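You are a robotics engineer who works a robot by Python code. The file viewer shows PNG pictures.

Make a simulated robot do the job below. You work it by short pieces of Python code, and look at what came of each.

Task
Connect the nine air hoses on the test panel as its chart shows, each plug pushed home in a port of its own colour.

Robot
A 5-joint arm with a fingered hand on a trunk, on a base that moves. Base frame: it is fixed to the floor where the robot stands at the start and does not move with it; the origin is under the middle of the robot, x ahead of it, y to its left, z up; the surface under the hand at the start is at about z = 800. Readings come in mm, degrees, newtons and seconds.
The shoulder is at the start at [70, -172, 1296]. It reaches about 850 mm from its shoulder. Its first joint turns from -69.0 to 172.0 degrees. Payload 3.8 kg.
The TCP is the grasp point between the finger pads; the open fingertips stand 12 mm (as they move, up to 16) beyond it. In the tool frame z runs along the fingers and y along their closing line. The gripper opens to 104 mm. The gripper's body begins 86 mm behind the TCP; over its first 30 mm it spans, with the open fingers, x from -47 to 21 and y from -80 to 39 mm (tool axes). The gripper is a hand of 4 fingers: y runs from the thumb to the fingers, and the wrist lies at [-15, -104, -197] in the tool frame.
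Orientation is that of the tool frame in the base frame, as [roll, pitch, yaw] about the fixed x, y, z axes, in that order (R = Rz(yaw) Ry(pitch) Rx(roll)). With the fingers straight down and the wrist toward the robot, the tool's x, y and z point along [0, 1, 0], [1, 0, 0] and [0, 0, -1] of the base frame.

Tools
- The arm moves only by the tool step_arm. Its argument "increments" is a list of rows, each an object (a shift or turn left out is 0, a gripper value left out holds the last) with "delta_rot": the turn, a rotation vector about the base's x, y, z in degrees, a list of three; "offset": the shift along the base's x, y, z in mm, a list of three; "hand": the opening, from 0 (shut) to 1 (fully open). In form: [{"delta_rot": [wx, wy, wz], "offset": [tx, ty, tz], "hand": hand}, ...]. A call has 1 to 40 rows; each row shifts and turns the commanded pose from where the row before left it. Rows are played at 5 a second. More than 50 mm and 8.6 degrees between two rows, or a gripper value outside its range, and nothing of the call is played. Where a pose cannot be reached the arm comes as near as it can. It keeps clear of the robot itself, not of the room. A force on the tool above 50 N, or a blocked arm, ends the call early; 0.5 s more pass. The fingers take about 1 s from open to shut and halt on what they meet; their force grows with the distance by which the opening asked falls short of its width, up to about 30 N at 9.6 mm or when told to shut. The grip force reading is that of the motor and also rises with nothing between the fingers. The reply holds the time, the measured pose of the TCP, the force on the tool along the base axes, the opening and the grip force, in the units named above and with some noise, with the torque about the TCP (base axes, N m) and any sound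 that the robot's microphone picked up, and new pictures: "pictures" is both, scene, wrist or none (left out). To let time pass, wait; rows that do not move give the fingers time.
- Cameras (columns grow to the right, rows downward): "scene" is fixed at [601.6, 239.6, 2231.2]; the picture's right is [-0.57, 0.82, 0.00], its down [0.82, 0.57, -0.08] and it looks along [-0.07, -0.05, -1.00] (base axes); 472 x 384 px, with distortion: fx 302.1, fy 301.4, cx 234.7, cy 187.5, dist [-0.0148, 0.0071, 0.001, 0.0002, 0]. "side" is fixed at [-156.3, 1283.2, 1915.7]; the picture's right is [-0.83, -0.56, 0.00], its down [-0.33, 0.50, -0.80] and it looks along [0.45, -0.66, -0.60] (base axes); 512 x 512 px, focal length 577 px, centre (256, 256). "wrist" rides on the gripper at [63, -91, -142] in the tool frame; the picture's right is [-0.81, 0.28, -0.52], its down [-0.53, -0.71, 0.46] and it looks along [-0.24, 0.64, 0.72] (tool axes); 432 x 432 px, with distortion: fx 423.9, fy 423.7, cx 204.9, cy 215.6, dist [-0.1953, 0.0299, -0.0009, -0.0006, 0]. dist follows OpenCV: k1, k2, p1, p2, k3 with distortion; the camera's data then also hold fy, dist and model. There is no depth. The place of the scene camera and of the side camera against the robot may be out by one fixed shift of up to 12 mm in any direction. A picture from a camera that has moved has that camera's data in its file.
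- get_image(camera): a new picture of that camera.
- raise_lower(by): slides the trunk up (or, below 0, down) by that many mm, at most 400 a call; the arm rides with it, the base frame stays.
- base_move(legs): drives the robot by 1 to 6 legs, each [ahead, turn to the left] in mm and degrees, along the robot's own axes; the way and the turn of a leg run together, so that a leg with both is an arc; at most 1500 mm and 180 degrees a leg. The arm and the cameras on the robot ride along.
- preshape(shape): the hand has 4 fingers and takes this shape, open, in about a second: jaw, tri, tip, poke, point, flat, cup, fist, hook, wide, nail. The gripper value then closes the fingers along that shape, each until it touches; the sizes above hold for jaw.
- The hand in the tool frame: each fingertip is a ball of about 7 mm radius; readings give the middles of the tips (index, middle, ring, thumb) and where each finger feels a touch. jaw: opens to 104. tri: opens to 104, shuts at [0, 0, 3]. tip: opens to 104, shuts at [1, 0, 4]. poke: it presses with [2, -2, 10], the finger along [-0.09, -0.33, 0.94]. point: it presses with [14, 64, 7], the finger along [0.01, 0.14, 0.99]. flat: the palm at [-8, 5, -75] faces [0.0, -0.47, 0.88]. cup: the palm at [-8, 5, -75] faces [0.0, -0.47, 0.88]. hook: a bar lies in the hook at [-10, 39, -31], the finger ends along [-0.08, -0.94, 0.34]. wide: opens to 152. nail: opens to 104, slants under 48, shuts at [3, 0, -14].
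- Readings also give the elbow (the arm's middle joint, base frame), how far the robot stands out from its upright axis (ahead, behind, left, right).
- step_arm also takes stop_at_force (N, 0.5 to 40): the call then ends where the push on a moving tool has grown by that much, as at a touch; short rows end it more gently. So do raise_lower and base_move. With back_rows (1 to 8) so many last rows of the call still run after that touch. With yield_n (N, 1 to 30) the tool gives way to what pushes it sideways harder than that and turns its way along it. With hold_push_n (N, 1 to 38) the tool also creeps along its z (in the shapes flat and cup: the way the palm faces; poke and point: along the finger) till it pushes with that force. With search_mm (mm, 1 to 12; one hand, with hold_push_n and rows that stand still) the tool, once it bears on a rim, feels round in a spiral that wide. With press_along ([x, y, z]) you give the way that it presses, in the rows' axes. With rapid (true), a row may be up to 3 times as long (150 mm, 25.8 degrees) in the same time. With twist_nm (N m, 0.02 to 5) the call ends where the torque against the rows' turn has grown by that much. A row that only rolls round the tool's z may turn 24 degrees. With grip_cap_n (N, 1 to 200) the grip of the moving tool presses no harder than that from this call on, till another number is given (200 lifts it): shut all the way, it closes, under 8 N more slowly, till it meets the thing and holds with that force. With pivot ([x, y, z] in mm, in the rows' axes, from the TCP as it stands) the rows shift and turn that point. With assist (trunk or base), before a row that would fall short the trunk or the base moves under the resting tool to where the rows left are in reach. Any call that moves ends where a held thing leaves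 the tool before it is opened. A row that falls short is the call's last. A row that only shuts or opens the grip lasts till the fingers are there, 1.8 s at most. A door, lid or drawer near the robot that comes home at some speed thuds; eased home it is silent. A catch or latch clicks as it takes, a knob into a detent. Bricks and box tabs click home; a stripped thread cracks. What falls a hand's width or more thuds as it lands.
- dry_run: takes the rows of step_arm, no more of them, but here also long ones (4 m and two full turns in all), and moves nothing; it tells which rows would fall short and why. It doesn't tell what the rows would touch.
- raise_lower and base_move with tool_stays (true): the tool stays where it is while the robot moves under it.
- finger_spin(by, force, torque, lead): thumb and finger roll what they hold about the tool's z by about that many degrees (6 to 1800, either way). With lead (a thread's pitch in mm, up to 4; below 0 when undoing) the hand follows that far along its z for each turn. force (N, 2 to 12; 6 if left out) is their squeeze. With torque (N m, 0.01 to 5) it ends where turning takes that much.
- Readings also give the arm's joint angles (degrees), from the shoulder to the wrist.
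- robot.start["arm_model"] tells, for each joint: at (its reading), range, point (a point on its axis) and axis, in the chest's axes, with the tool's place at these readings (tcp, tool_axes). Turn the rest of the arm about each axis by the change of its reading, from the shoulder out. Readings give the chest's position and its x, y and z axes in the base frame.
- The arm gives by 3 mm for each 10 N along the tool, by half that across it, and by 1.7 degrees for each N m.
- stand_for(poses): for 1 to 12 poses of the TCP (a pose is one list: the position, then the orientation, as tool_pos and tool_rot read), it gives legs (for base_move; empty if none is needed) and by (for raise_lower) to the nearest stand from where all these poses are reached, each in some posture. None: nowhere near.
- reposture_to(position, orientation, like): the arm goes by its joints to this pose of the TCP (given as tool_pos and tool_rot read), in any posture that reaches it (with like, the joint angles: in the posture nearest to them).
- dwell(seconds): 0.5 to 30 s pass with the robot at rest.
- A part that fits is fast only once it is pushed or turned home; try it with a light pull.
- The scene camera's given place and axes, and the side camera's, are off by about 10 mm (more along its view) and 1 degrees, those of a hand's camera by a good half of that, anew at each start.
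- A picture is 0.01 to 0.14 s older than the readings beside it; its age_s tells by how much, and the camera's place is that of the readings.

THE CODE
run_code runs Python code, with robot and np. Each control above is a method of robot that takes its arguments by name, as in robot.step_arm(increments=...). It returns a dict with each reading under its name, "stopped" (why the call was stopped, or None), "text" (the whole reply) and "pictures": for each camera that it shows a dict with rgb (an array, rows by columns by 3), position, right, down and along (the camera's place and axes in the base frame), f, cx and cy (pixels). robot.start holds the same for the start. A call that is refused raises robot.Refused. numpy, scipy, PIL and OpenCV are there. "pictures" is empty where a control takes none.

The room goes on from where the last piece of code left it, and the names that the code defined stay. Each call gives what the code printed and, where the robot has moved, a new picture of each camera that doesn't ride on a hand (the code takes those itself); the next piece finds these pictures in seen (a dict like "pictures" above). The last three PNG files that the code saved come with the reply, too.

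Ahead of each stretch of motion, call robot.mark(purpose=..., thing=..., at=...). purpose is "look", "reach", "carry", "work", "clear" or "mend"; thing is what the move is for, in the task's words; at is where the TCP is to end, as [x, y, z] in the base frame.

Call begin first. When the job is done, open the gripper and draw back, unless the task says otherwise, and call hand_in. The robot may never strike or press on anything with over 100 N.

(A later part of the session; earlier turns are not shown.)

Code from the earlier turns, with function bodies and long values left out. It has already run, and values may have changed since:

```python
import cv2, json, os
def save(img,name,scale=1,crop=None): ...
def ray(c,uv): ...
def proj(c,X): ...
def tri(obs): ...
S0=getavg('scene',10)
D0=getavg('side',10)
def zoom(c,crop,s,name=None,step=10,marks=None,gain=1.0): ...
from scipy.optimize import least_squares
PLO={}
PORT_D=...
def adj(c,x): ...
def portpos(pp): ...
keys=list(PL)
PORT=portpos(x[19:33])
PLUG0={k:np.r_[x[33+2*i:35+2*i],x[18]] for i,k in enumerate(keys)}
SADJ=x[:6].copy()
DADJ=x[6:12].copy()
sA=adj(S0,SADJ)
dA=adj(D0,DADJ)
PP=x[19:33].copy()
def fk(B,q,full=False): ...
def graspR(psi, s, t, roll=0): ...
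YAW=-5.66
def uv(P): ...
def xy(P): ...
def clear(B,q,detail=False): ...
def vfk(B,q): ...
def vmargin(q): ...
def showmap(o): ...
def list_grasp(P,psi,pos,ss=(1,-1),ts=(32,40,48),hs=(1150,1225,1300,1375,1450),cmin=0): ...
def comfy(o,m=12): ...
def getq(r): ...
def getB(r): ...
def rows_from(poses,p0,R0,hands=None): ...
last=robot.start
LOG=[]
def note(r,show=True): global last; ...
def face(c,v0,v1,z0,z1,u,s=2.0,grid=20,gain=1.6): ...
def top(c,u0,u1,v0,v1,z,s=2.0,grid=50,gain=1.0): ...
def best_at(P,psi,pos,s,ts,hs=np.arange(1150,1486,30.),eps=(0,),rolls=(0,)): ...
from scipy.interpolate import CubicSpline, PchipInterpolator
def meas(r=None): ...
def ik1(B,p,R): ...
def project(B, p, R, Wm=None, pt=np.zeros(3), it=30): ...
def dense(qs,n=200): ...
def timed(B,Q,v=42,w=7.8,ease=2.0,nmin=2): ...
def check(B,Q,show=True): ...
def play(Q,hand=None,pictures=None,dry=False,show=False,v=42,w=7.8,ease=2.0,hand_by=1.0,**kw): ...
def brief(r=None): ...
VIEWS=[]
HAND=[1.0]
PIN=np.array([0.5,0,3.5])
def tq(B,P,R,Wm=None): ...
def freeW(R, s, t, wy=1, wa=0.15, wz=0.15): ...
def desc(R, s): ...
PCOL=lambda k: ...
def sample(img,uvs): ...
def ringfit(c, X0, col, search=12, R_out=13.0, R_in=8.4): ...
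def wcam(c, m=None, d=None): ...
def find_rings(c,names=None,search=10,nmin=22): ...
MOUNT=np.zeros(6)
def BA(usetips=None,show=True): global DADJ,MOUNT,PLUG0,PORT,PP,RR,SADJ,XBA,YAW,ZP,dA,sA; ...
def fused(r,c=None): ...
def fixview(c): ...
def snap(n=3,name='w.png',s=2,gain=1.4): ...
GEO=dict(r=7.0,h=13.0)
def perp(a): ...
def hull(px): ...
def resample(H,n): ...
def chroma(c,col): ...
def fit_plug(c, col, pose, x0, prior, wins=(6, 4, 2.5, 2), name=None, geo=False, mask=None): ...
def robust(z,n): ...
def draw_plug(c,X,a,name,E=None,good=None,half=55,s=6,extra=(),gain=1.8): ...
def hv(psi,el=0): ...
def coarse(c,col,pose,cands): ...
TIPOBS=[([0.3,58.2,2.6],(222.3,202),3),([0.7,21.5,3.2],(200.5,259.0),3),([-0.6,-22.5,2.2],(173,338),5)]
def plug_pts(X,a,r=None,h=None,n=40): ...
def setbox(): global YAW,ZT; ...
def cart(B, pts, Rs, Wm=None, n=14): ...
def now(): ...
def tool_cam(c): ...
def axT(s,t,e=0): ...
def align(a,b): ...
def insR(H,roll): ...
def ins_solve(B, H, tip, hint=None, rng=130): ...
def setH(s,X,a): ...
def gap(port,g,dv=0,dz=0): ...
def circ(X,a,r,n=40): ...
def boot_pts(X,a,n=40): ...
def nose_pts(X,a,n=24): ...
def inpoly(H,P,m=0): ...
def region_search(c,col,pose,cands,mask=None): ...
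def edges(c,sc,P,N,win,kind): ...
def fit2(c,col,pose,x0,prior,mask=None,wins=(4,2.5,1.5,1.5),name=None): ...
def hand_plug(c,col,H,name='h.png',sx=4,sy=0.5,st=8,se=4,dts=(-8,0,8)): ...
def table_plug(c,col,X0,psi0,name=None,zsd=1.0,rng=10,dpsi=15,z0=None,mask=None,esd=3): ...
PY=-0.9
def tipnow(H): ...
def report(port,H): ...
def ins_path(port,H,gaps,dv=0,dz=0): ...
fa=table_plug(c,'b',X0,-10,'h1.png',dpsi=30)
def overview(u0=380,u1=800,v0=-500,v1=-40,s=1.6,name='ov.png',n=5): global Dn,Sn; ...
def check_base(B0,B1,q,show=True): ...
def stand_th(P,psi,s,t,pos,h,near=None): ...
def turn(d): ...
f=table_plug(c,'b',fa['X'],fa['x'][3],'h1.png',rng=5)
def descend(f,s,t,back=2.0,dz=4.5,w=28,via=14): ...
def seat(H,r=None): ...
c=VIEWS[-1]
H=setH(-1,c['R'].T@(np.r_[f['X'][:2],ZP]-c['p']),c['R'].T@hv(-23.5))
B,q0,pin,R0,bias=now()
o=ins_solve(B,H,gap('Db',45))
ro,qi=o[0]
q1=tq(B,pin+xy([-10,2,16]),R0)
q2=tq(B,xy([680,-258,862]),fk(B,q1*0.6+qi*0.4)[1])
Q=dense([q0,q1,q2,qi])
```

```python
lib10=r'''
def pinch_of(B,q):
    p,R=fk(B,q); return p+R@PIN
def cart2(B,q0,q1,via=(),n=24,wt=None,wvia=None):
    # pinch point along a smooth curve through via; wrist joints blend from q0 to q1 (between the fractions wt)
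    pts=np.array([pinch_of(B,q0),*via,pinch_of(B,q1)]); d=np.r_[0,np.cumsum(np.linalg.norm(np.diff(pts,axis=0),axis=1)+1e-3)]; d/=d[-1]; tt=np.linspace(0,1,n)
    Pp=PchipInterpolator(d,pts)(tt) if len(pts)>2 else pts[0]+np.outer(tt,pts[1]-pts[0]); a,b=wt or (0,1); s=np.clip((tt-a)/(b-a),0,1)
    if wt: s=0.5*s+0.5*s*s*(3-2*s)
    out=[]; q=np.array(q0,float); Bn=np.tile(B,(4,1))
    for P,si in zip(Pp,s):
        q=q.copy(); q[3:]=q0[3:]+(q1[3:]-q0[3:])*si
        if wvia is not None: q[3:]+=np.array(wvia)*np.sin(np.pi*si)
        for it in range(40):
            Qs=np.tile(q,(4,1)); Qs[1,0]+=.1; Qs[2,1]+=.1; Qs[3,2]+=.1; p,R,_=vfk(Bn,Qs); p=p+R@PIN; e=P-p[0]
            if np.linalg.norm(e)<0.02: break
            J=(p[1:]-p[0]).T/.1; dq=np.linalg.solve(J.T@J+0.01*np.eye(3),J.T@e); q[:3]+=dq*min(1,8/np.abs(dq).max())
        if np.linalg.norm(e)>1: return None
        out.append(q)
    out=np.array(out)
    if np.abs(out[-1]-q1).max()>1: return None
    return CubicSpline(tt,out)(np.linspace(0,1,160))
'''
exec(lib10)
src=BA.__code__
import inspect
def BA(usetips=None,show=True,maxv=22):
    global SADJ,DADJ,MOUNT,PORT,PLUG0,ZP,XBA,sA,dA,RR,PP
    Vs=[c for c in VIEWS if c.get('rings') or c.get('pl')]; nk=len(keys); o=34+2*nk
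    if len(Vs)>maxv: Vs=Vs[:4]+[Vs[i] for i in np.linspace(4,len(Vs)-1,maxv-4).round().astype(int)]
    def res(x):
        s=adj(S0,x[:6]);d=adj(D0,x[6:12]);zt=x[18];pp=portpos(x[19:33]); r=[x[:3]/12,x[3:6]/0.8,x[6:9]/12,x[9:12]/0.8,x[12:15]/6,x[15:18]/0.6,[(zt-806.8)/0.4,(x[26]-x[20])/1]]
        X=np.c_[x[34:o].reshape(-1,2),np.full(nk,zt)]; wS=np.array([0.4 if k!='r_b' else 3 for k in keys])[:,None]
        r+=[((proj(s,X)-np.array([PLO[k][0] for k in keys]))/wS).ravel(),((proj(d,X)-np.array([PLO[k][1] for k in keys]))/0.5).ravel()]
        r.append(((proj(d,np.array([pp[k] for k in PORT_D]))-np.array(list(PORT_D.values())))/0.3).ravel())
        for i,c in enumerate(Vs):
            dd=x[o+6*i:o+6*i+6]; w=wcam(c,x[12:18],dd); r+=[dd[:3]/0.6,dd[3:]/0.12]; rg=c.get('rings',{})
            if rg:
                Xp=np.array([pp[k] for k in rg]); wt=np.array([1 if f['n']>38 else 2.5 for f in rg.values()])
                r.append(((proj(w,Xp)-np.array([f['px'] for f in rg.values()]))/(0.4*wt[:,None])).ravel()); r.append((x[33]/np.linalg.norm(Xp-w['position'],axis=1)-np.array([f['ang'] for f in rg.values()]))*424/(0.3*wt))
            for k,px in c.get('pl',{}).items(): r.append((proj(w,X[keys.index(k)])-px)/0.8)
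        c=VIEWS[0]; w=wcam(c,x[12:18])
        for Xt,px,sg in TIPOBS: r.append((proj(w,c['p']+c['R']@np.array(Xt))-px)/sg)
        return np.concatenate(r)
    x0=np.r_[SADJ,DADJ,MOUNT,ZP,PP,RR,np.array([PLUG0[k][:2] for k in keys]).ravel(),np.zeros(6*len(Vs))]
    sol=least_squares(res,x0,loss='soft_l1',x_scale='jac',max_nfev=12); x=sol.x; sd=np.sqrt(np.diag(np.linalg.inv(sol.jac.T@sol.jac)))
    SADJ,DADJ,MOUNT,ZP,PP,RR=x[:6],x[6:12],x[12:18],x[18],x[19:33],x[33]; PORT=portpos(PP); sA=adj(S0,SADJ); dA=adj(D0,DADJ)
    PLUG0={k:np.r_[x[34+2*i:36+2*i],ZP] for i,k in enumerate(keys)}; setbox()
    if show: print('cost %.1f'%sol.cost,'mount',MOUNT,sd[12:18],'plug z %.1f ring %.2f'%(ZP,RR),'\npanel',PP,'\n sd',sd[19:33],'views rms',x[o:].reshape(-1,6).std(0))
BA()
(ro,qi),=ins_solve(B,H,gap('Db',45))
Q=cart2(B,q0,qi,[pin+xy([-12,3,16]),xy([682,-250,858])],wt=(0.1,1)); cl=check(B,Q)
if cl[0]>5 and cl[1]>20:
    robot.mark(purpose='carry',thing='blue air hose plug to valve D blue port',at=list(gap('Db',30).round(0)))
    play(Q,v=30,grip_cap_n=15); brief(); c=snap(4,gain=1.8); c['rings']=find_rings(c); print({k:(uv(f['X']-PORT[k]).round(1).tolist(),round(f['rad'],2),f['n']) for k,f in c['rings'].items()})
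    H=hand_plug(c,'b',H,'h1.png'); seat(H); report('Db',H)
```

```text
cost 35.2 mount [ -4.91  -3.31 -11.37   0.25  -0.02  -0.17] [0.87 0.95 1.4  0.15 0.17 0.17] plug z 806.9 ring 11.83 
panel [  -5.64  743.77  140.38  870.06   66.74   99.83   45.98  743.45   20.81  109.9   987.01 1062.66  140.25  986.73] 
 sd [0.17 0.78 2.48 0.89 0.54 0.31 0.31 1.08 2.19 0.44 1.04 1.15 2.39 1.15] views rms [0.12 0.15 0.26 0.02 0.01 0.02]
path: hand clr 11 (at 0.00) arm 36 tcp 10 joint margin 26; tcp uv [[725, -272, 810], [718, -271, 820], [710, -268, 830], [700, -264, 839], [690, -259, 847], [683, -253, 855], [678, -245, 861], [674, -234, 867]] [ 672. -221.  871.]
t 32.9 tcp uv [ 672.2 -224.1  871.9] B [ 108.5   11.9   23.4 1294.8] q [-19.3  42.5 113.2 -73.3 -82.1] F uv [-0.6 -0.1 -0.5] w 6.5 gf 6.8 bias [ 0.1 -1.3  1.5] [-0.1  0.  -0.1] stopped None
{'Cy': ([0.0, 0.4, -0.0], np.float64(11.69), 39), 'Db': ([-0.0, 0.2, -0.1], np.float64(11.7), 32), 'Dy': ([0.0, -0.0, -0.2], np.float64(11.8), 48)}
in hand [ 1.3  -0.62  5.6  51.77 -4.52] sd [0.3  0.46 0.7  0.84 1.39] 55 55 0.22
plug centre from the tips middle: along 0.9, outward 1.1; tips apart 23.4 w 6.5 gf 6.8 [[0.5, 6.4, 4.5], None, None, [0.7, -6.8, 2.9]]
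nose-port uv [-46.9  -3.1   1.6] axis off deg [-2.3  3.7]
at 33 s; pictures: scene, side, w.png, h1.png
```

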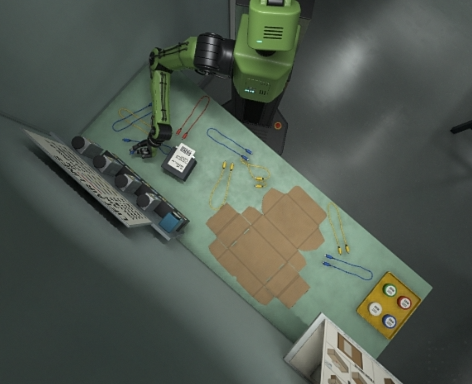

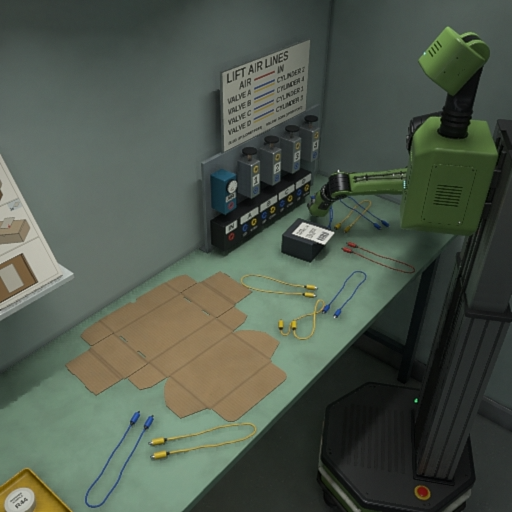

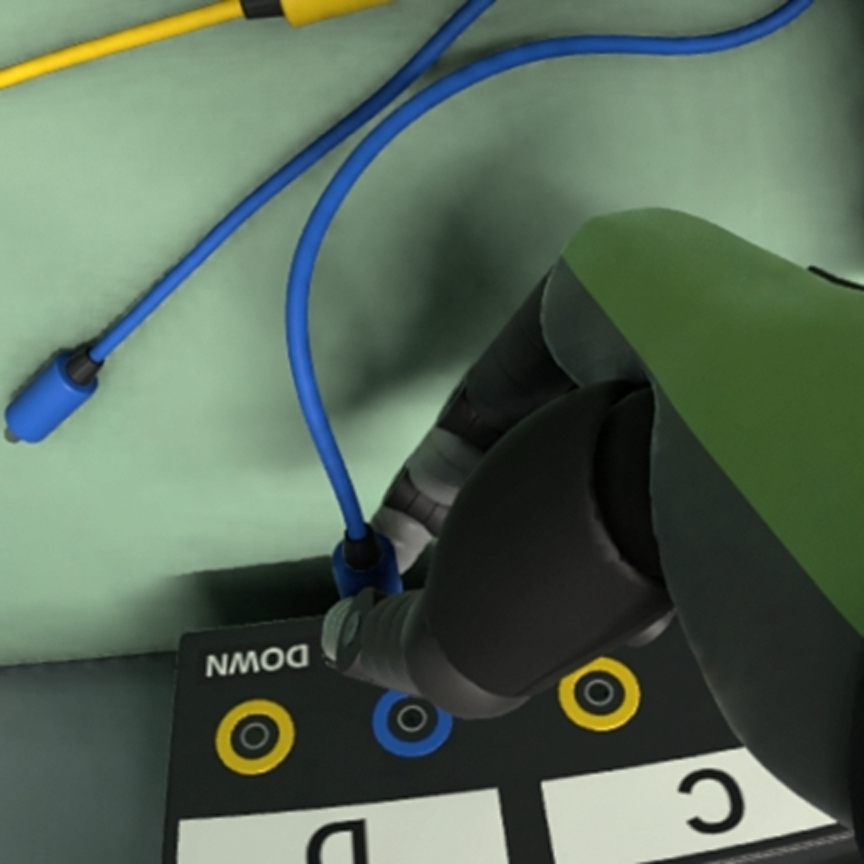

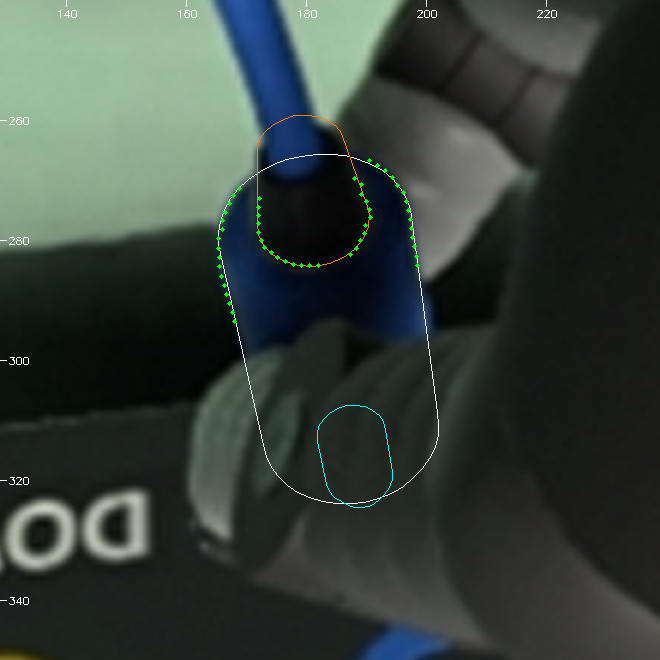

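```python
lib11=r'''
GEO.update(hr=2.0)
def root_pts(X,a): return circ(X-a*(GEO['h']+GEO['bl']),a,GEO['hr'])
def fit2(c,col,pose,x0,prior,mask=None,wins=(4,2.5,1.5,1.5),name=None,free_geo=False):
    sc=chroma(c,col); x=np.r_[np.array(x0,float),0.0]; nx=len(x0); G0=dict(GEO); gk=['b0','b1','bl','hr','r','h']
    if free_geo: x=np.r_[x,[GEO[k] for k in gk]]
    def P_(x):
        if free_geo: GEO.update(dict(zip(gk,x[nx+1:])))
        return pose(x[:nx])
    for win in wins:
        X,a=P_(x); Hb=hull(proj(c,plug_pts(X,a))); Ho=hull(proj(c,boot_pts(X,a))); Hn=hull(proj(c,nose_pts(X,a))); vd=X-c['position']; cosv=a@vd/np.linalg.norm(vd); rear=cosv>0
        Hh=hull(proj(c,np.vstack([circ(X-a*21,a,2.1),circ(X-a*34,a,3.5)])))
        free=lambda P:~inpoly(mask,P,1) if mask is not None else np.ones(len(P),bool)
        P,N=resample(Hb,100); k=free(P)&~inpoly(Ho,P,2)&~inpoly(Hh,P,1)
        if cosv<0.5: k&=~inpoly(Hn,P,1.5)
        E1,N1=edges(c,sc,P[k],N[k],win,'body')
        P,N=resample(Ho,50); k=free(P)&~inpoly(Hh,P,1.5); ins=inpoly(Hb,P,-2); out=~inpoly(Hb,P,2)
        E2,N2=edges(c,sc,P[k&ins&rear],N[k&ins&rear],win,'boot_on_body'); E3,N3=edges(c,sc,P[k&out],N[k&out],win,'dark'); E2=np.vstack([E2,E3]); N2=np.vstack([N2,N3])
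        P,N=resample(hull(proj(c,root_pts(X,a))),24); d=proj(c,X)-proj(c,X-a*21); d/=np.linalg.norm(d); k=free(P)&(N@d>0.45)&(cosv>0.15)
        E4,N4=edges(c,sc,P[k],N[k],max(win,2.5),'body')
        n=len(E1)+len(E2)+len(E4)
        if n<10: GEO.update(G0); return None
        def rs(x):
            X,a=P_(x); sup=lambda pts,E,N:(proj(c,pts)@N.T).max(0)-(E*N).sum(1); b=x[nx]
            return np.r_[(sup(plug_pts(X,a),E1,N1)+b)/0.6,sup(boot_pts(X,a),E2,N2)/0.8,sup(root_pts(X,a),E4,N4)/0.6,prior(x[:nx]),b/0.3]
        f=least_squares(rs,x,loss=lambda z:robust(z,n)); x=f.x
    e=f.fun[:n]*0.65; good=np.abs(e)<1.0; sd=np.sqrt(np.diag(np.linalg.pinv(f.jac.T@f.jac))); E=np.vstack([E1,E2,E4]); X,a=P_(x)
    im=draw_plug(c,X,a,name,E,good,gain=float(np.clip(110/np.median(c['rgb'][200:380,100:220]),1.2,3)))
    GEO.update(G0)
    return dict(x=x[:nx],geo=x[nx:],sd=sd[:nx],n=int(good.sum()),N=n,rms=float(np.sqrt((e[good]**2).mean())),X=X,a=a,im=im)
'''
exec(lib11)
# calibrate sleeve and hose sizes on plugs lying flat
for v,X0,psi in ((VIEWS[2],PLUG0['b1_a'],-87),(VIEWS[2],PLUG0['b1_b'],-87),(VIEWS[3],PLUG0['b1_b'],-87),(VIEWS[7],fa['X'],-22.5),(VIEWS[8],fa['X'],-23)):
    f=table_plug(v,'b',X0,psi,rng=3,dpsi=0); g=fit2(wcam(v),'b',lambda x:(np.array(x[:3]),hv(x[3],x[4])),f['x'],lambda x:[(x[2]-ZP)/0.3,x[4]/0.3],wins=(2,1.5),free_geo=True); print('   ',g['geo'],g['rms'])
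H1=hand_plug(VIEWS[-1],'b',setH(-1,[1,-0.7,5.5],axT(-1,51,0)),'h1.png',se=3); seat(H1)
```

```text
on bench [ 730.14 -380.51  806.6 ] [-87.95   0.85] sd [0.92 0.95 0.89 0.58 0.5 ] 127 127 0.18
    [ 0.02  3.79  2.94  7.8   1.87  6.78 13.27] 0.12223988279911017
on bench [ 694.34 -385.55  806.83] [-87.77   0.64] sd [0.67 0.96 0.88 0.36 0.53] 123 123 0.16
    [ 0.01  3.94  2.57  8.    2.11  6.79 13.28] 0.11373055710537947
on bench [ 694.07 -385.28  807.01] [-87.58   0.63] sd [0.48 1.02 0.71 0.28 0.37] 124 124 0.24
    [ 0.02  4.12 -0.58  7.7   2.02  6.78 13.46] 0.19216820734742185
on bench [ 730.38 -275.82  806.82] [-22.96   0.98] sd [0.61 0.52 0.94 0.33 0.67] 125 125 0.19
    [ 0.01  3.86 -2.92  7.72  1.87  6.81 13.34] 0.13697649897667408
on bench [ 729.97 -275.44  807.17] [-23.79   1.33] sd [1.44 0.23 0.84 0.43 0.47] 120 120 0.3
    [-0.02  3.98  2.95  8.11  2.05  6.84 13.66] 0.25699546819227376
in hand [ 1.97 -0.63  4.88 53.76 -1.55] sd [0.38 0.46 0.8  0.67 0.96] 66 66 0.33
plug centre from the tips middle: along 0.0, outward 1.2; tips apart 23.4 w 6.5 gf 6.8 [[0.5, 6.4, 4.5], None, None, [0.7, -6.8, 2.9]]
at 33 s; pictures: h1.png
```

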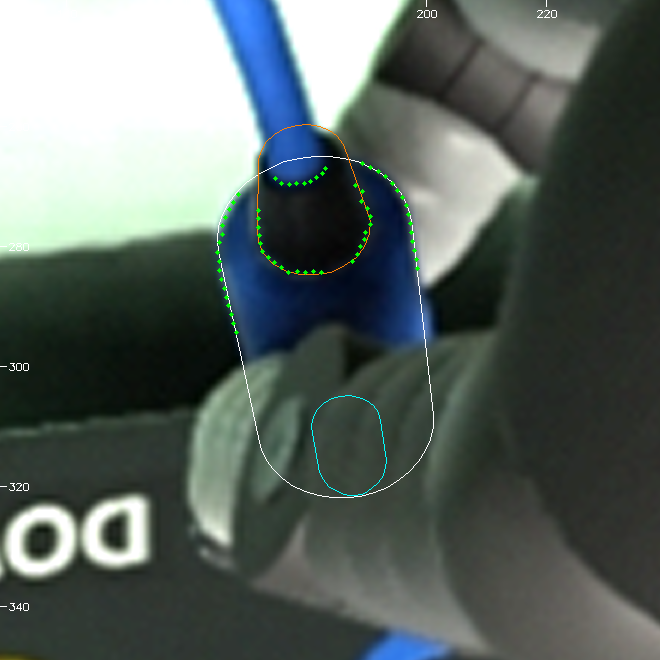

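```python
GEO.update(r=6.8,h=13.3,b0=3.9,b1=2.75,bl=7.8,hr=1.95)
THUMB=np.array([(158,304),(176,293),(185,290),(190,295),(212,290),(222,250),(300,190),(432,190),(432,432),(230,370),(156,335)],np.float32)
Hg=setH(-1,[1,-0.7,5.5],axT(-1,51.1,-0.3))
H=hand_plug(VIEWS[-1],'b',Hg,'h0.png',st=1.5,se=1.5); report('Db',H)
Q=ins_path('Db',H,[24,4]); check(getB(last),Q)
play(Q,v=16,grip_cap_n=200); brief(); c=snap(4,gain=1.8); c['rings']=find_rings(c); print({k:(uv(f['X']-PORT[k]).round(1).tolist(),round(f['rad'],2),f['n']) for k,f in c['rings'].items()})
H=hand_plug(c,'b',Hg,'h1.png',st=1.5,se=1.5); seat(H); report('Db',H)
```

```text
in hand [ 1.78 -0.81  4.81 53.2  -1.6 ] sd [0.35 0.46 0.78 0.56 0.78] 69 72 0.28
nose-port uv [-47.8  -3.2   0.7] axis off deg [-2.6  0.4]
path: hand clr 30 (at 0.99) arm 94 tcp 28 joint margin 31; tcp uv [[672, -223, 870], [678, -222, 870], [684, -222, 870], [689, -221, 870], [695, -221, 870], [700, -221, 870], [705, -221, 870], [711, -221, 870]] [ 716. -221.  870.]
t 35.1 tcp uv [ 716.3 -221.4  870.9] B [ 108.4   11.8   23.4 1294.8] q [-11.4  39.9 105.3 -71.9 -92.1] F uv [-0.  -0.6  0.1] w 6.4 gf 13.8 bias [ 1.4 -0.6  1.3] [-0.1  0.1 -0.1] stopped None
{'Dy': ([-0.0, -0.1, 0.2], np.float64(11.73), 48)}
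in hand [ 2.45 -0.74  3.68 53.49 -0.01] sd [0.32 0.46 0.79 0.44 0.8 ] 70 73 0.26
plug centre from the tips middle: along -0.4, outward 0.3; tips apart 23.0 w 6.4 gf 13.8 [[1.9, 7.4, 4.3], None, None, [0.8, -7.7, 3.4]]
nose-port uv [-5.1  0.4 -0.8] axis off deg [ 0.1 -1.8]
at 35 s; pictures: scene, side, h0.png, w.png, h1.png
```

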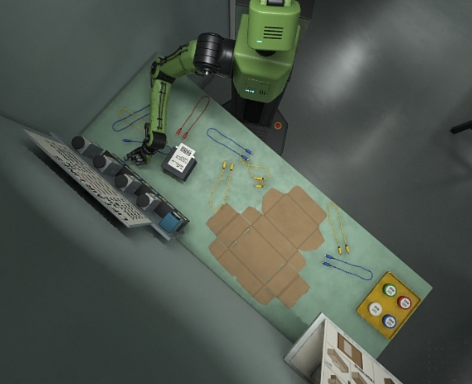

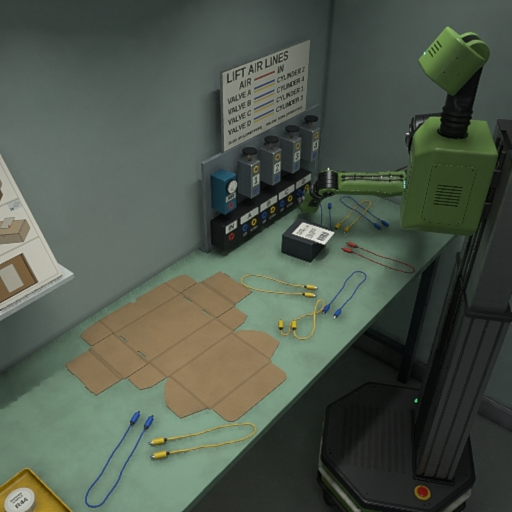

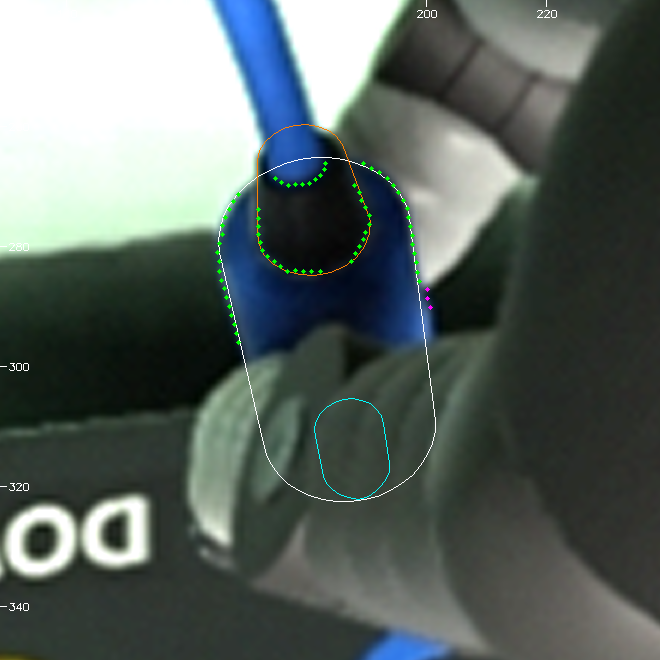

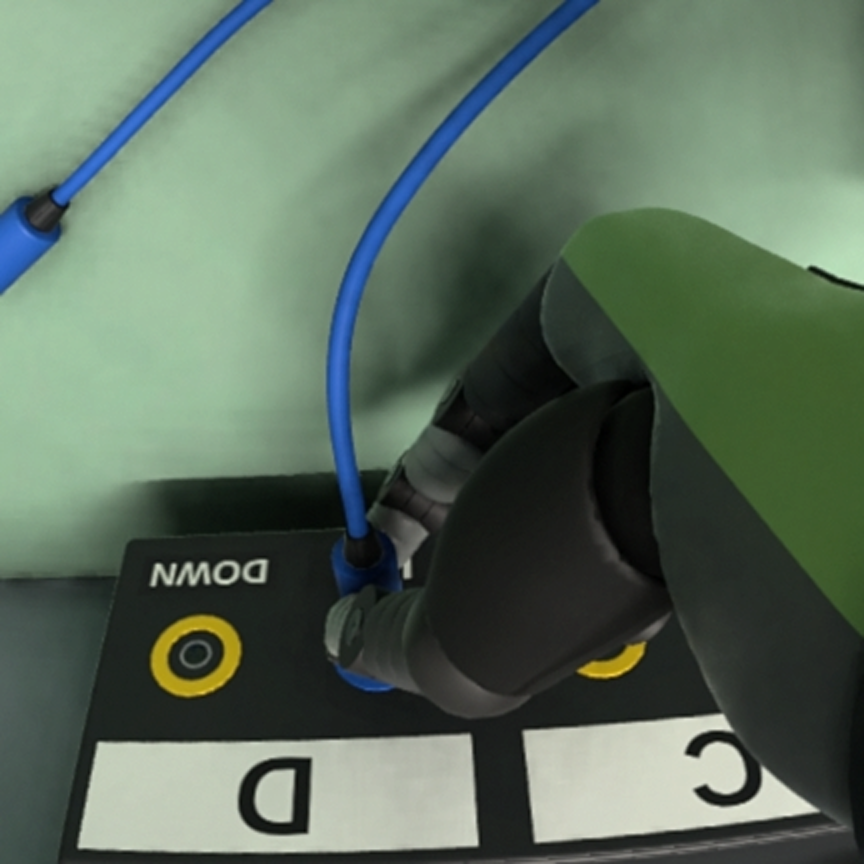

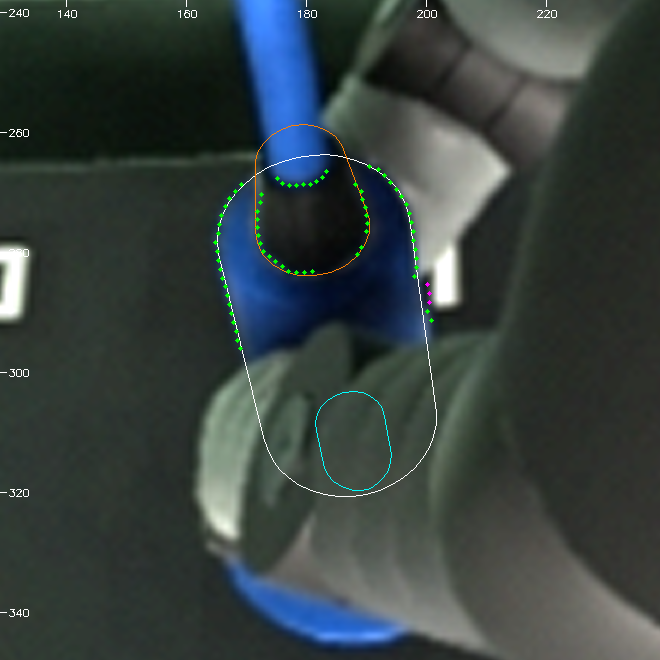

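```python
robot.mark(purpose='work',thing='blue air hose plug into valve D blue port',at=list((meas()[0]+xy([13,0,0])).round(0)))
rows=[{'offset':list(xy([2.5,-0.2,0.7]))}]+[{'offset':list(xy([1.0,0,0]))}]*13
r=note(robot.step_arm(increments=rows,stop_at_force=4)); brief(); report('Db',H)
c=snap(4,gain=1.8); H1=hand_plug(c,'b',H,'h1.png'); seat(H1); report('Db',H1)
```

```text
time_s: 37.2
tool_pos: [695.9, -290.9, 871.5]
tool_rot: [-102.0, 12.9, -133.7]
ft_force: [-1.6, 0.0, -0.3]
ft_torque: [-0.01, 0.02, -0.01]
gripper_width: 4.5
grasp_force: 27.0
shape: tip
fingertips: [[1.3, 11.7, 4.6], [-8.0, -1.9, -59.2], [-25.3, -4.1, -64.7], [3.2, -10.8, 2.4]]
touch: [[1.8, 7.1, 3.6], -, -, [1.6, -6.1, 2.5]]
joint angles: [-10.2, 39.6, 0.0, 104.2, 0.0, -71.7, -93.0]
elbow: [311.2, -320.5, 1033.2]
joints allow a turn about the tool's z of: [10.0, 0.0]
trunk travel left (down, up): [-748.0, 192.0]
robot x, y, heading: [106.0, 8.1, 23.4]
stands out: [445.0, 272.0, 309.0, 531.0]
chest position: [108.3, 11.8, 1294.8]
chest axes: [[0.9178, 0.397, 0.0001], [-0.397, 0.9178, 0.0003], [0.0, -0.0003, 1.0]]
stopped in row 8: the force on the tool changed by as much as was asked; the commanded pose now lies on the row's line, as far along as the tool got
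t 37.2 tcp uv [ 721.1 -221.1  871.5] B [ 108.3   11.8   23.4 1294.8] q [-10.2  39.6 104.2 -71.7 -93. ] F uv [-1.6 -0.2 -0.3] w 4.5 gf 27.0 bias [-0.2 -0.6  1. ] [-0.   0.1 -0.2] stopped stopped in row 8: the force on the tool changed by as much as was asked; the commanded pose now lies on the row's line, as far along as the tool got
nose-port uv [ 0.2  0.9 -0.1] axis off deg [ 0.1 -1.7]
in hand [-7.46 -0.84 -2.71 53.63 -0.29] sd [1.59 0.49 1.6  3.48 3.73] 10 10 0.3
plug centre from the tips middle: along 0.8, outward -11.5; tips apart 22.7 w 4.5 gf 27.0 [[1.8, 7.1, 3.6], None, None, [1.6, -6.1, 2.5]]
nose-port uv [ 1.  12.   3.6] axis off deg [-0.1 -1.4]
at 37 s; pictures: scene, side, w.png, h1.png
```

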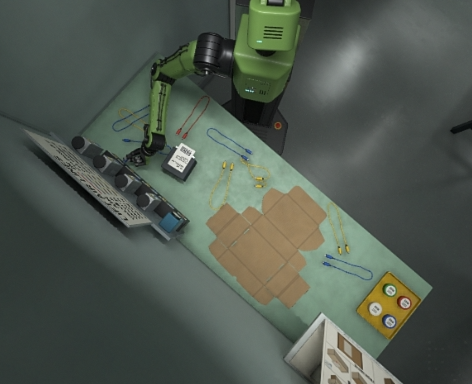

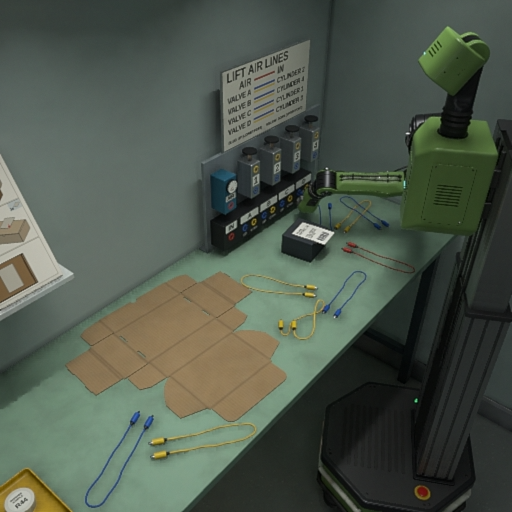

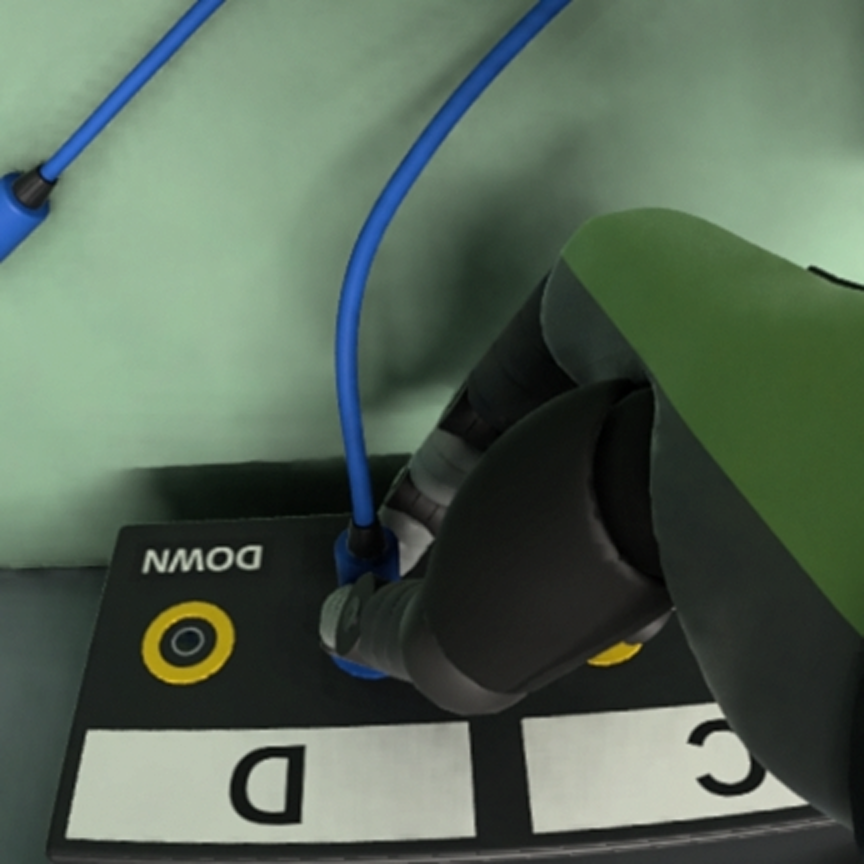

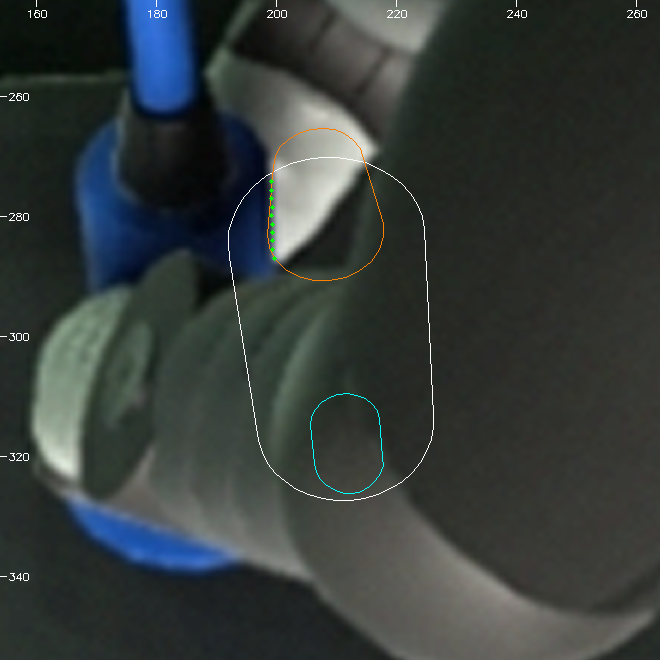

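```python
lib12=r'''
def hand_plug(c,col,H,name='h.png',sx=4,sy=0.5,st=8,se=4,dts=(-8,0,8),rng=4.8):
    w=tool_cam(c); s=H['s']; pose=lambda x:(np.array(x[:3]),axT(s,x[3],x[4])); x0=np.r_[H['X'][0],PY,H['X'][2],H['t'],H['e']]; g=np.arange(-rng,rng+.1,1.2)
    xs=region_search(w,col,pose,[x0+[i,0,j,k,0] for i in g for j in g for k in dts],THUMB)
    f=fit2(w,col,pose,xs,lambda x:(x-x0)/[sx,sy,sx,st,se],THUMB,name=name)
    if f is None: print('in-hand fit failed'); return None
    print('in hand',f['x'],'sd',f['sd'],f['n'],f['N'],round(f['rms'],2)); return setH(s,f['X'],f['a'])
def region_search(c,col,pose,cands,mask=None):
    sc=np.clip(chroma(c,col),0,0.4)-0.16
    if mask is not None: m=np.zeros(sc.shape,np.uint8); cv2.fillPoly(m,[mask.astype(np.int32)],1); sc=np.where(m>0,np.clip(sc,-0.02,0.05),sc)
    vs=[]
    for x in cands:
        X,a=pose(x); P=proj(c,np.vstack([plug_pts(X,a,n=10),boot_pts(X,a,10)])); Hb=hull(P[:40]); Ho=hull(P[40:]); lo=np.floor(P.min(0)).astype(int); hi=np.ceil(P.max(0)).astype(int)+1
        if lo.min()<0 or hi.max()>432: vs.append(-1e9); continue
        m=np.zeros((hi[1]-lo[1],hi[0]-lo[0]),np.uint8); cv2.fillConvexPoly(m,np.round((Ho-lo)*8).astype(np.int32),2,shift=3); cv2.fillConvexPoly(m,np.round((Hb-lo)*8).astype(np.int32),1,shift=3)
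        if a@(X-c['position'])>0: cv2.fillConvexPoly(m,np.round((Ho-lo)*8).astype(np.int32),2,shift=3)
        s=sc[lo[1]:hi[1],lo[0]:hi[0]]; vs.append(s[m==1].sum()-0.5*np.maximum(s[m==2],0).sum())
    return np.array(cands[int(np.argmax(vs))],float)
'''
exec(lib12)
TH0=THUMB.copy(); THUMB=TH0+[0,-6]
H1=hand_plug(c,'b',H,'h1.png',sy=1.0); THUMB=TH0; seat(H1); report('Db',H1)
c['rings']=find_rings(c); print({k:(uv(f['X']-PORT[k]).round(1).tolist(),round(f['rad'],2),f['n']) for k,f in c['rings'].items()})
w=wcam(c); T,a=tipnow(H1); print(proj(w,PORT['Db']),proj(w,T),uv(ray(w,proj(w,T))))
```

```text
in hand [ 3.41 -0.36  3.16 57.04 -5.78] sd [0.45 0.8  1.25 0.37 1.14] 59 59 0.27
plug centre from the tips middle: along -0.8, outward 0.8; tips apart 22.7 w 4.5 gf 27.0 [[1.8, 7.1, 3.6], None, None, [1.6, -6.1, 2.5]]
nose-port uv [-0.9 -1.4  1.1] axis off deg [-5.   2.8]
{'Dy': ([-0.0, 0.1, 0.2], np.float64(11.75), 48)}
[186.51 316.55] [183.49 317.61] [ 0.85 -0.09 -0.52]
at 37 s; pictures: h1.png
```

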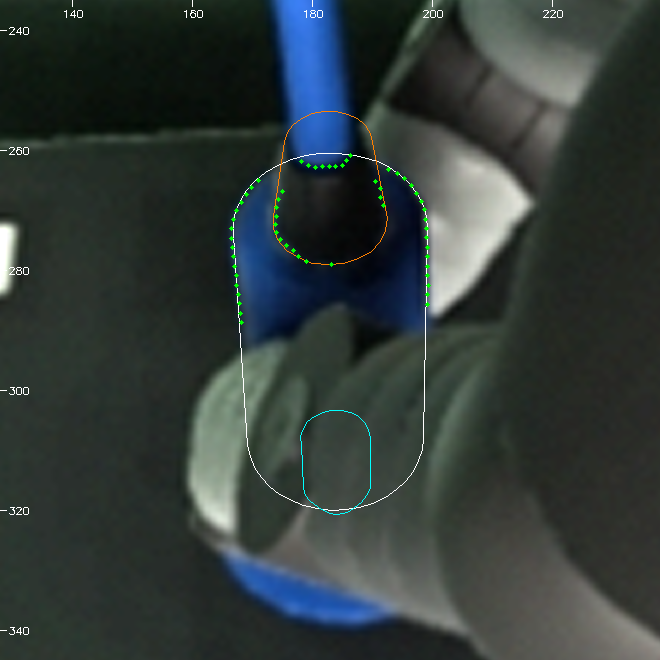

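```python
rows=[{'offset':list(xy([0.8,-0.7,0.35]))}]*2+[{'offset':list(xy([1.0,0,0]))}]*9
r=note(robot.step_arm(increments=rows,stop_at_force=7)); brief(); report('Db',H1)
c=snap(4,gain=1.8); THUMB=TH0+[0,-6]; H2=hand_plug(c,'b',H1,'h1.png',sy=1.0); THUMB=TH0
if H2: seat(H2); report('Db',H2)
```

```text
time_s: 39.3
tool_pos: [698.5, -291.8, 871.8]
tool_rot: [-101.9, 12.9, -133.8]
ft_force: [-2.8, -0.2, -0.4]
ft_torque: [0.0, 0.03, -0.02]
gripper_width: 4.9
grasp_force: 29.8
shape: tip
fingertips: [[1.3, 11.6, 5.6], [-8.0, -1.9, -59.2], [-26.1, -4.2, -66.2], [1.4, -9.0, 1.8]]
touch: [[1.4, 9.1, 4.2], -, -, [1.6, -5.0, 2.7]]
joint angles: [-9.9, 39.6, 0.0, 103.6, 0.0, -71.6, -93.1]
elbow: [311.0, -322.3, 1033.0]
joints allow a turn about the tool's z of: [10.0, 0.0]
trunk travel left (down, up): [-748.0, 192.0]
robot x, y, heading: [106.0, 8.1, 23.4]
stands out: [446.0, 272.0, 309.0, 532.0]
chest position: [108.8, 11.0, 1295.3]
chest axes: [[0.9178, 0.397, 0.0005], [-0.397, 0.9178, 0.0], [-0.0005, -0.0002, 1.0]]
stopped in row 8: the force on the tool changed by as much as was asked; the commanded pose now lies on the row's line, as far along as the tool got
t 39.3 tcp uv [ 723.8 -221.7  871.8] B [ 108.8   11.    23.4 1295.3] q [ -9.9  39.6 103.6 -71.6 -93.1] F uv [-2.8 -0.5 -0.4] w 4.9 gf 29.8 bias [0.5 1.4 1.7] [ 0.1 -0.  -0.1] stopped stopped in row 8: the force on the tool changed by as much as was asked; the commanded pose now lies on the row's line, as far along as the tool got
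nose-port uv [ 1.6 -2.7  1.2] axis off deg [-5.1  2.8]
in hand [ 3.47  0.08  1.23 54.82 -7.57] sd [0.44 0.75 1.2  0.37 1.12] 71 72 0.22
plug centre from the tips middle: along -3.1, outward 0.3; tips apart 20.9 w 4.9 gf 29.8 [[1.4, 9.1, 4.2], None, None, [1.6, -5.0, 2.7]]
nose-port uv [-0. -1.  2.] axis off deg [-3.5  5.2]
at 39 s; pictures: scene, side, w.png, h1.png
```

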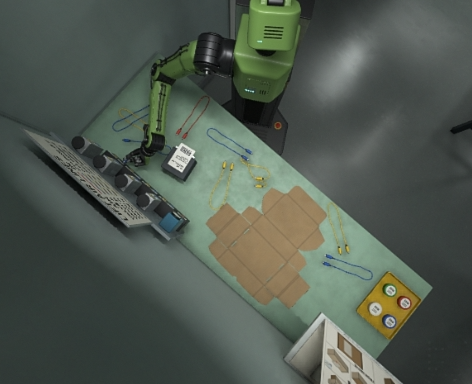

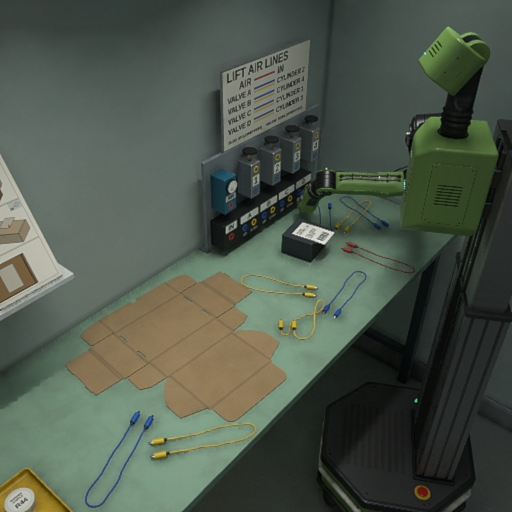

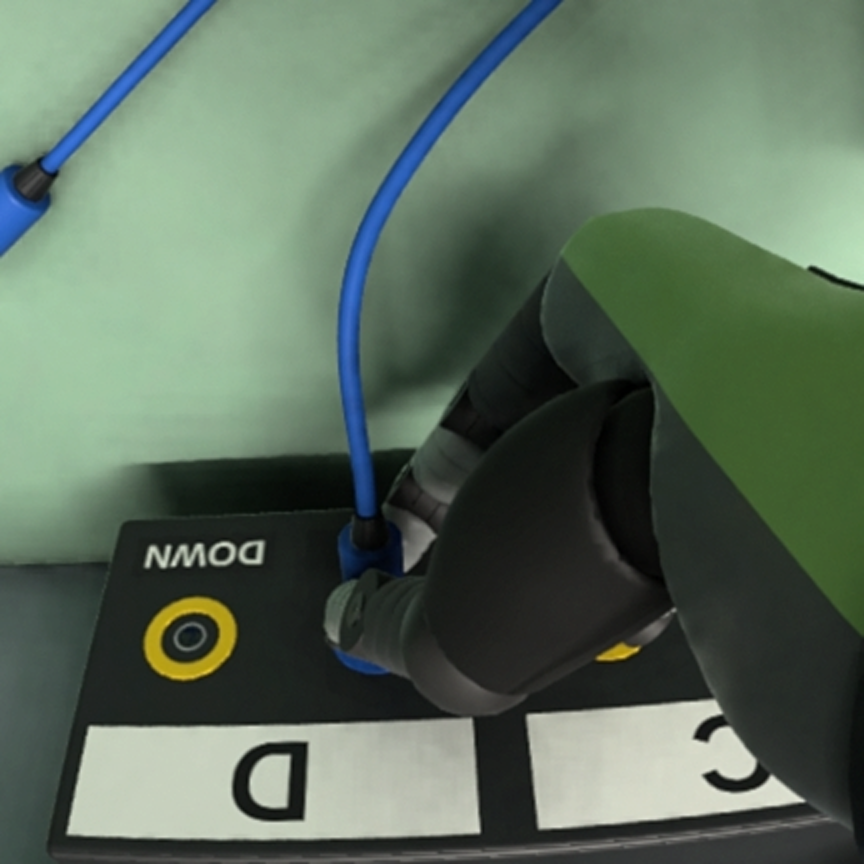

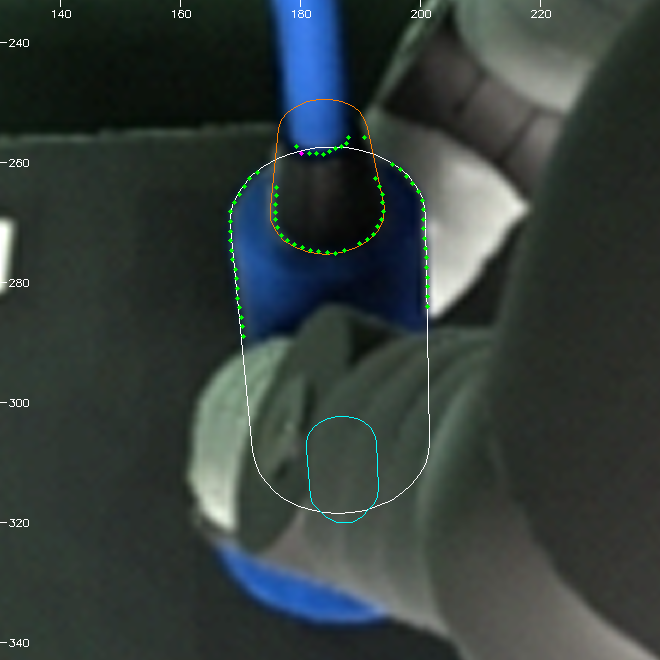

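```python
r0=[l for l in LOG if l.get('touch') and l['touch'][2]][0]; p_,R_=fused(r0); print('knuckle touch on the face at u',uv(p_+R_@np.array(r0['touch'][2])),'ring plane',PP[1])
U=list(hv(YAW))
rows=[{'offset':list(xy([0,0.2,-0.7]))}]*6
r=note(robot.step_arm(increments=rows,hold_push_n=3,press_along=U)); brief(); report('Db',H2)
c=snap(4,gain=1.8); THUMB=TH0+[0,-6]; H3=hand_plug(c,'b',H2,'h1.png',sy=1.0); THUMB=TH0
if H3: seat(H3); report('Db',H3)
```

```text
knuckle touch on the face at u [ 745.06 -167.54  872.03] ring plane 743.7678860168196
time_s: 40.8
tool_pos: [698.4, -291.6, 871.3]
tool_rot: [-101.9, 13.1, -133.5]
ft_force: [-3.0, -1.1, 3.7]
ft_torque: [0.0, -0.02, -0.03]
gripper_width: 4.9
grasp_force: 30.0
shape: tip
fingertips: [[1.3, 11.6, 5.6], [-8.0, -1.9, -59.2], [-26.1, -4.2, -66.2], [2.1, -10.1, 2.7]]
touch: [[1.5, 7.7, 4.3], -, -, [1.1, -5.0, 3.3]]
joint angles: [-9.9, 39.5, 0.0, 103.5, 0.0, -71.3, -93.1]
elbow: [311.0, -322.3, 1033.0]
joints allow a turn about the tool's z of: [10.0, 0.0]
trunk travel left (down, up): [-748.0, 192.0]
robot x, y, heading: [106.0, 8.1, 23.4]
stands out: [446.0, 272.0, 309.0, 531.0]
chest position: [108.3, 11.0, 1295.3]
chest axes: [[0.9179, 0.3969, 0.0009], [-0.3969, 0.9179, -0.0002], [-0.0009, -0.0002, 1.0]]
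t 40.8 tcp uv [ 723.7 -221.5  871.3] B [ 108.3   11.    23.4 1295.3] q [ -9.9  39.5 103.5 -71.3 -93.1] F uv [-2.9 -1.4  3.7] w 4.9 gf 30.0 bias [0.6 0.9 2. ] [ 0.  -0.1  0.1] stopped None
nose-port uv [-0.2 -0.5  1.4] axis off deg [-3.3  5.3]
in hand [ 3.36 -0.45  0.97 54.5  -8.04] sd [0.47 0.77 1.22 0.59 1.07] 63 63 0.2
plug centre from the tips middle: along -3.3, outward -0.5; tips apart 21.9 w 4.9 gf 30.0 [[1.5, 7.7, 4.3], None, None, [1.1, -5.0, 3.3]]
nose-port uv [-0.3 -0.4  2.2] axis off deg [-3.2  5.8]
at 41 s; pictures: scene, side, w.png, h1.png
```

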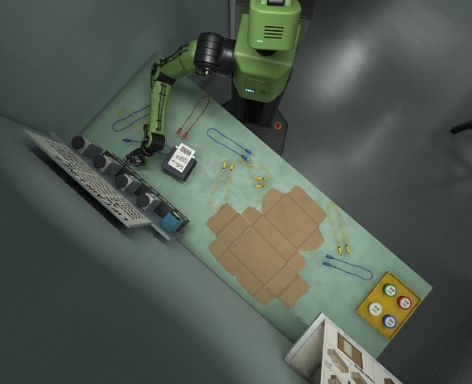

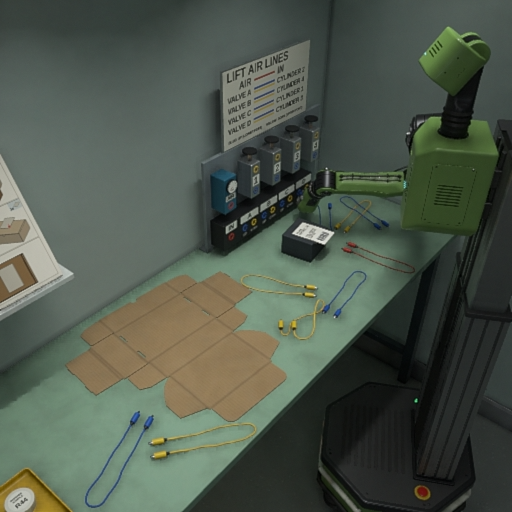

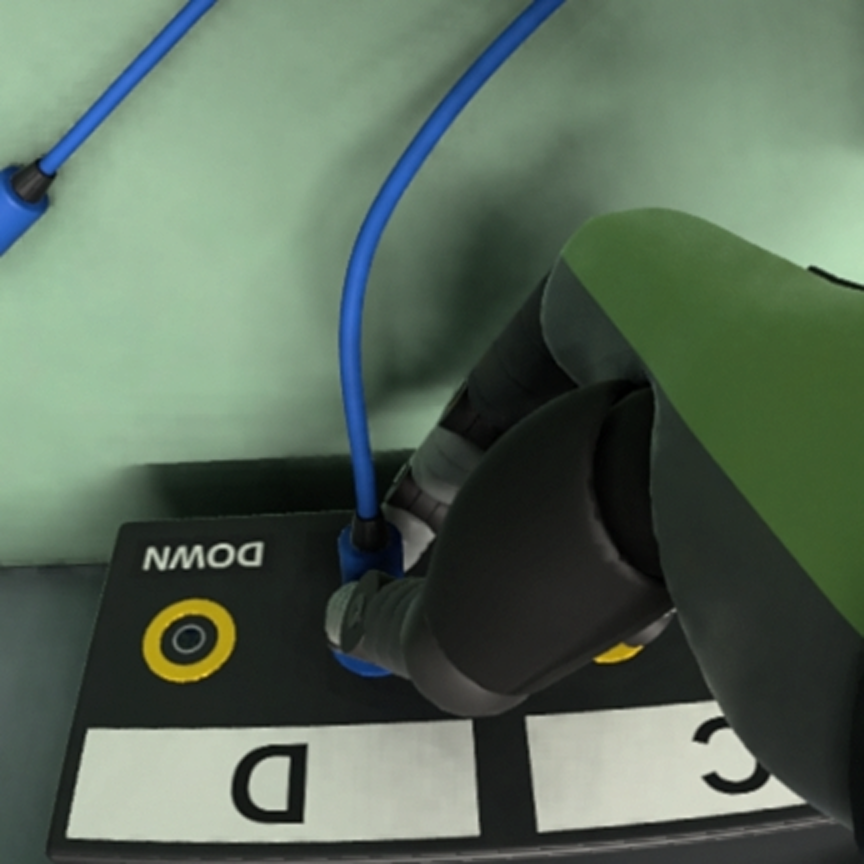

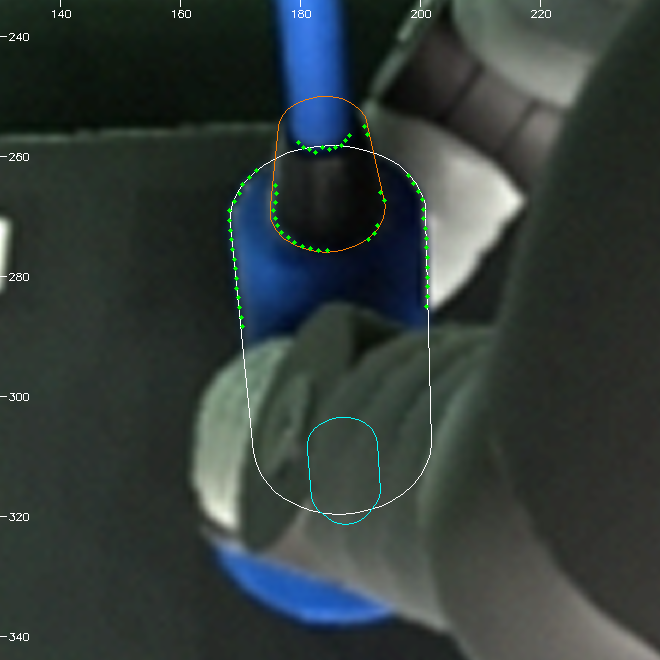

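```python
ims=[]
for vi,k in ((2,'Dy'),(6,'Dy'),(len(VIEWS)-1,'Dy'),(9,'Cb'),(9,'Dy'),(11,'Db')):
    v=VIEWS[vi]; w=wcam(v); px=proj(w,PORT[k]); X=PORT[k]; g=np.arange(-9,9,0.04); V_,Z_=np.meshgrid(-g,-g)
    p=proj(w,X+xy(np.c_[np.zeros(V_.size),V_.ravel(),Z_.ravel()])).reshape(V_.shape+(2,)).astype(np.float32)
    im=cv2.remap(np.clip((v['rgb']/255.)**0.6*330,0,255).astype(np.uint8),p[...,0],p[...,1],cv2.INTER_CUBIC)
    for r_ in (3,4): cv2.circle(im,(225,225),int(r_/0.04),(255,0,255),1)
    ims.append(im); print(vi,k,'view dir uv',uv(ray(w,px)))
save(np.vstack([np.hstack(ims[:3]),np.hstack(ims[3:])]),'a.png')
zoom(VIEWS[8],(0,310,80,432),7,'b.png',gain=2.2)
```

```text
2 Dy view dir uv [ 0.91 -0.11 -0.4 ]
6 Dy view dir uv [ 0.71 -0.39 -0.59]
15 Dy view dir uv [ 0.82 -0.29 -0.5 ]
9 Cb view dir uv [0.71 0.7  0.04]
9 Dy view dir uv [0.97 0.22 0.05]
11 Db view dir uv [ 0.9  -0.06 -0.43]
at 41 s; pictures: a.png, b.png
```

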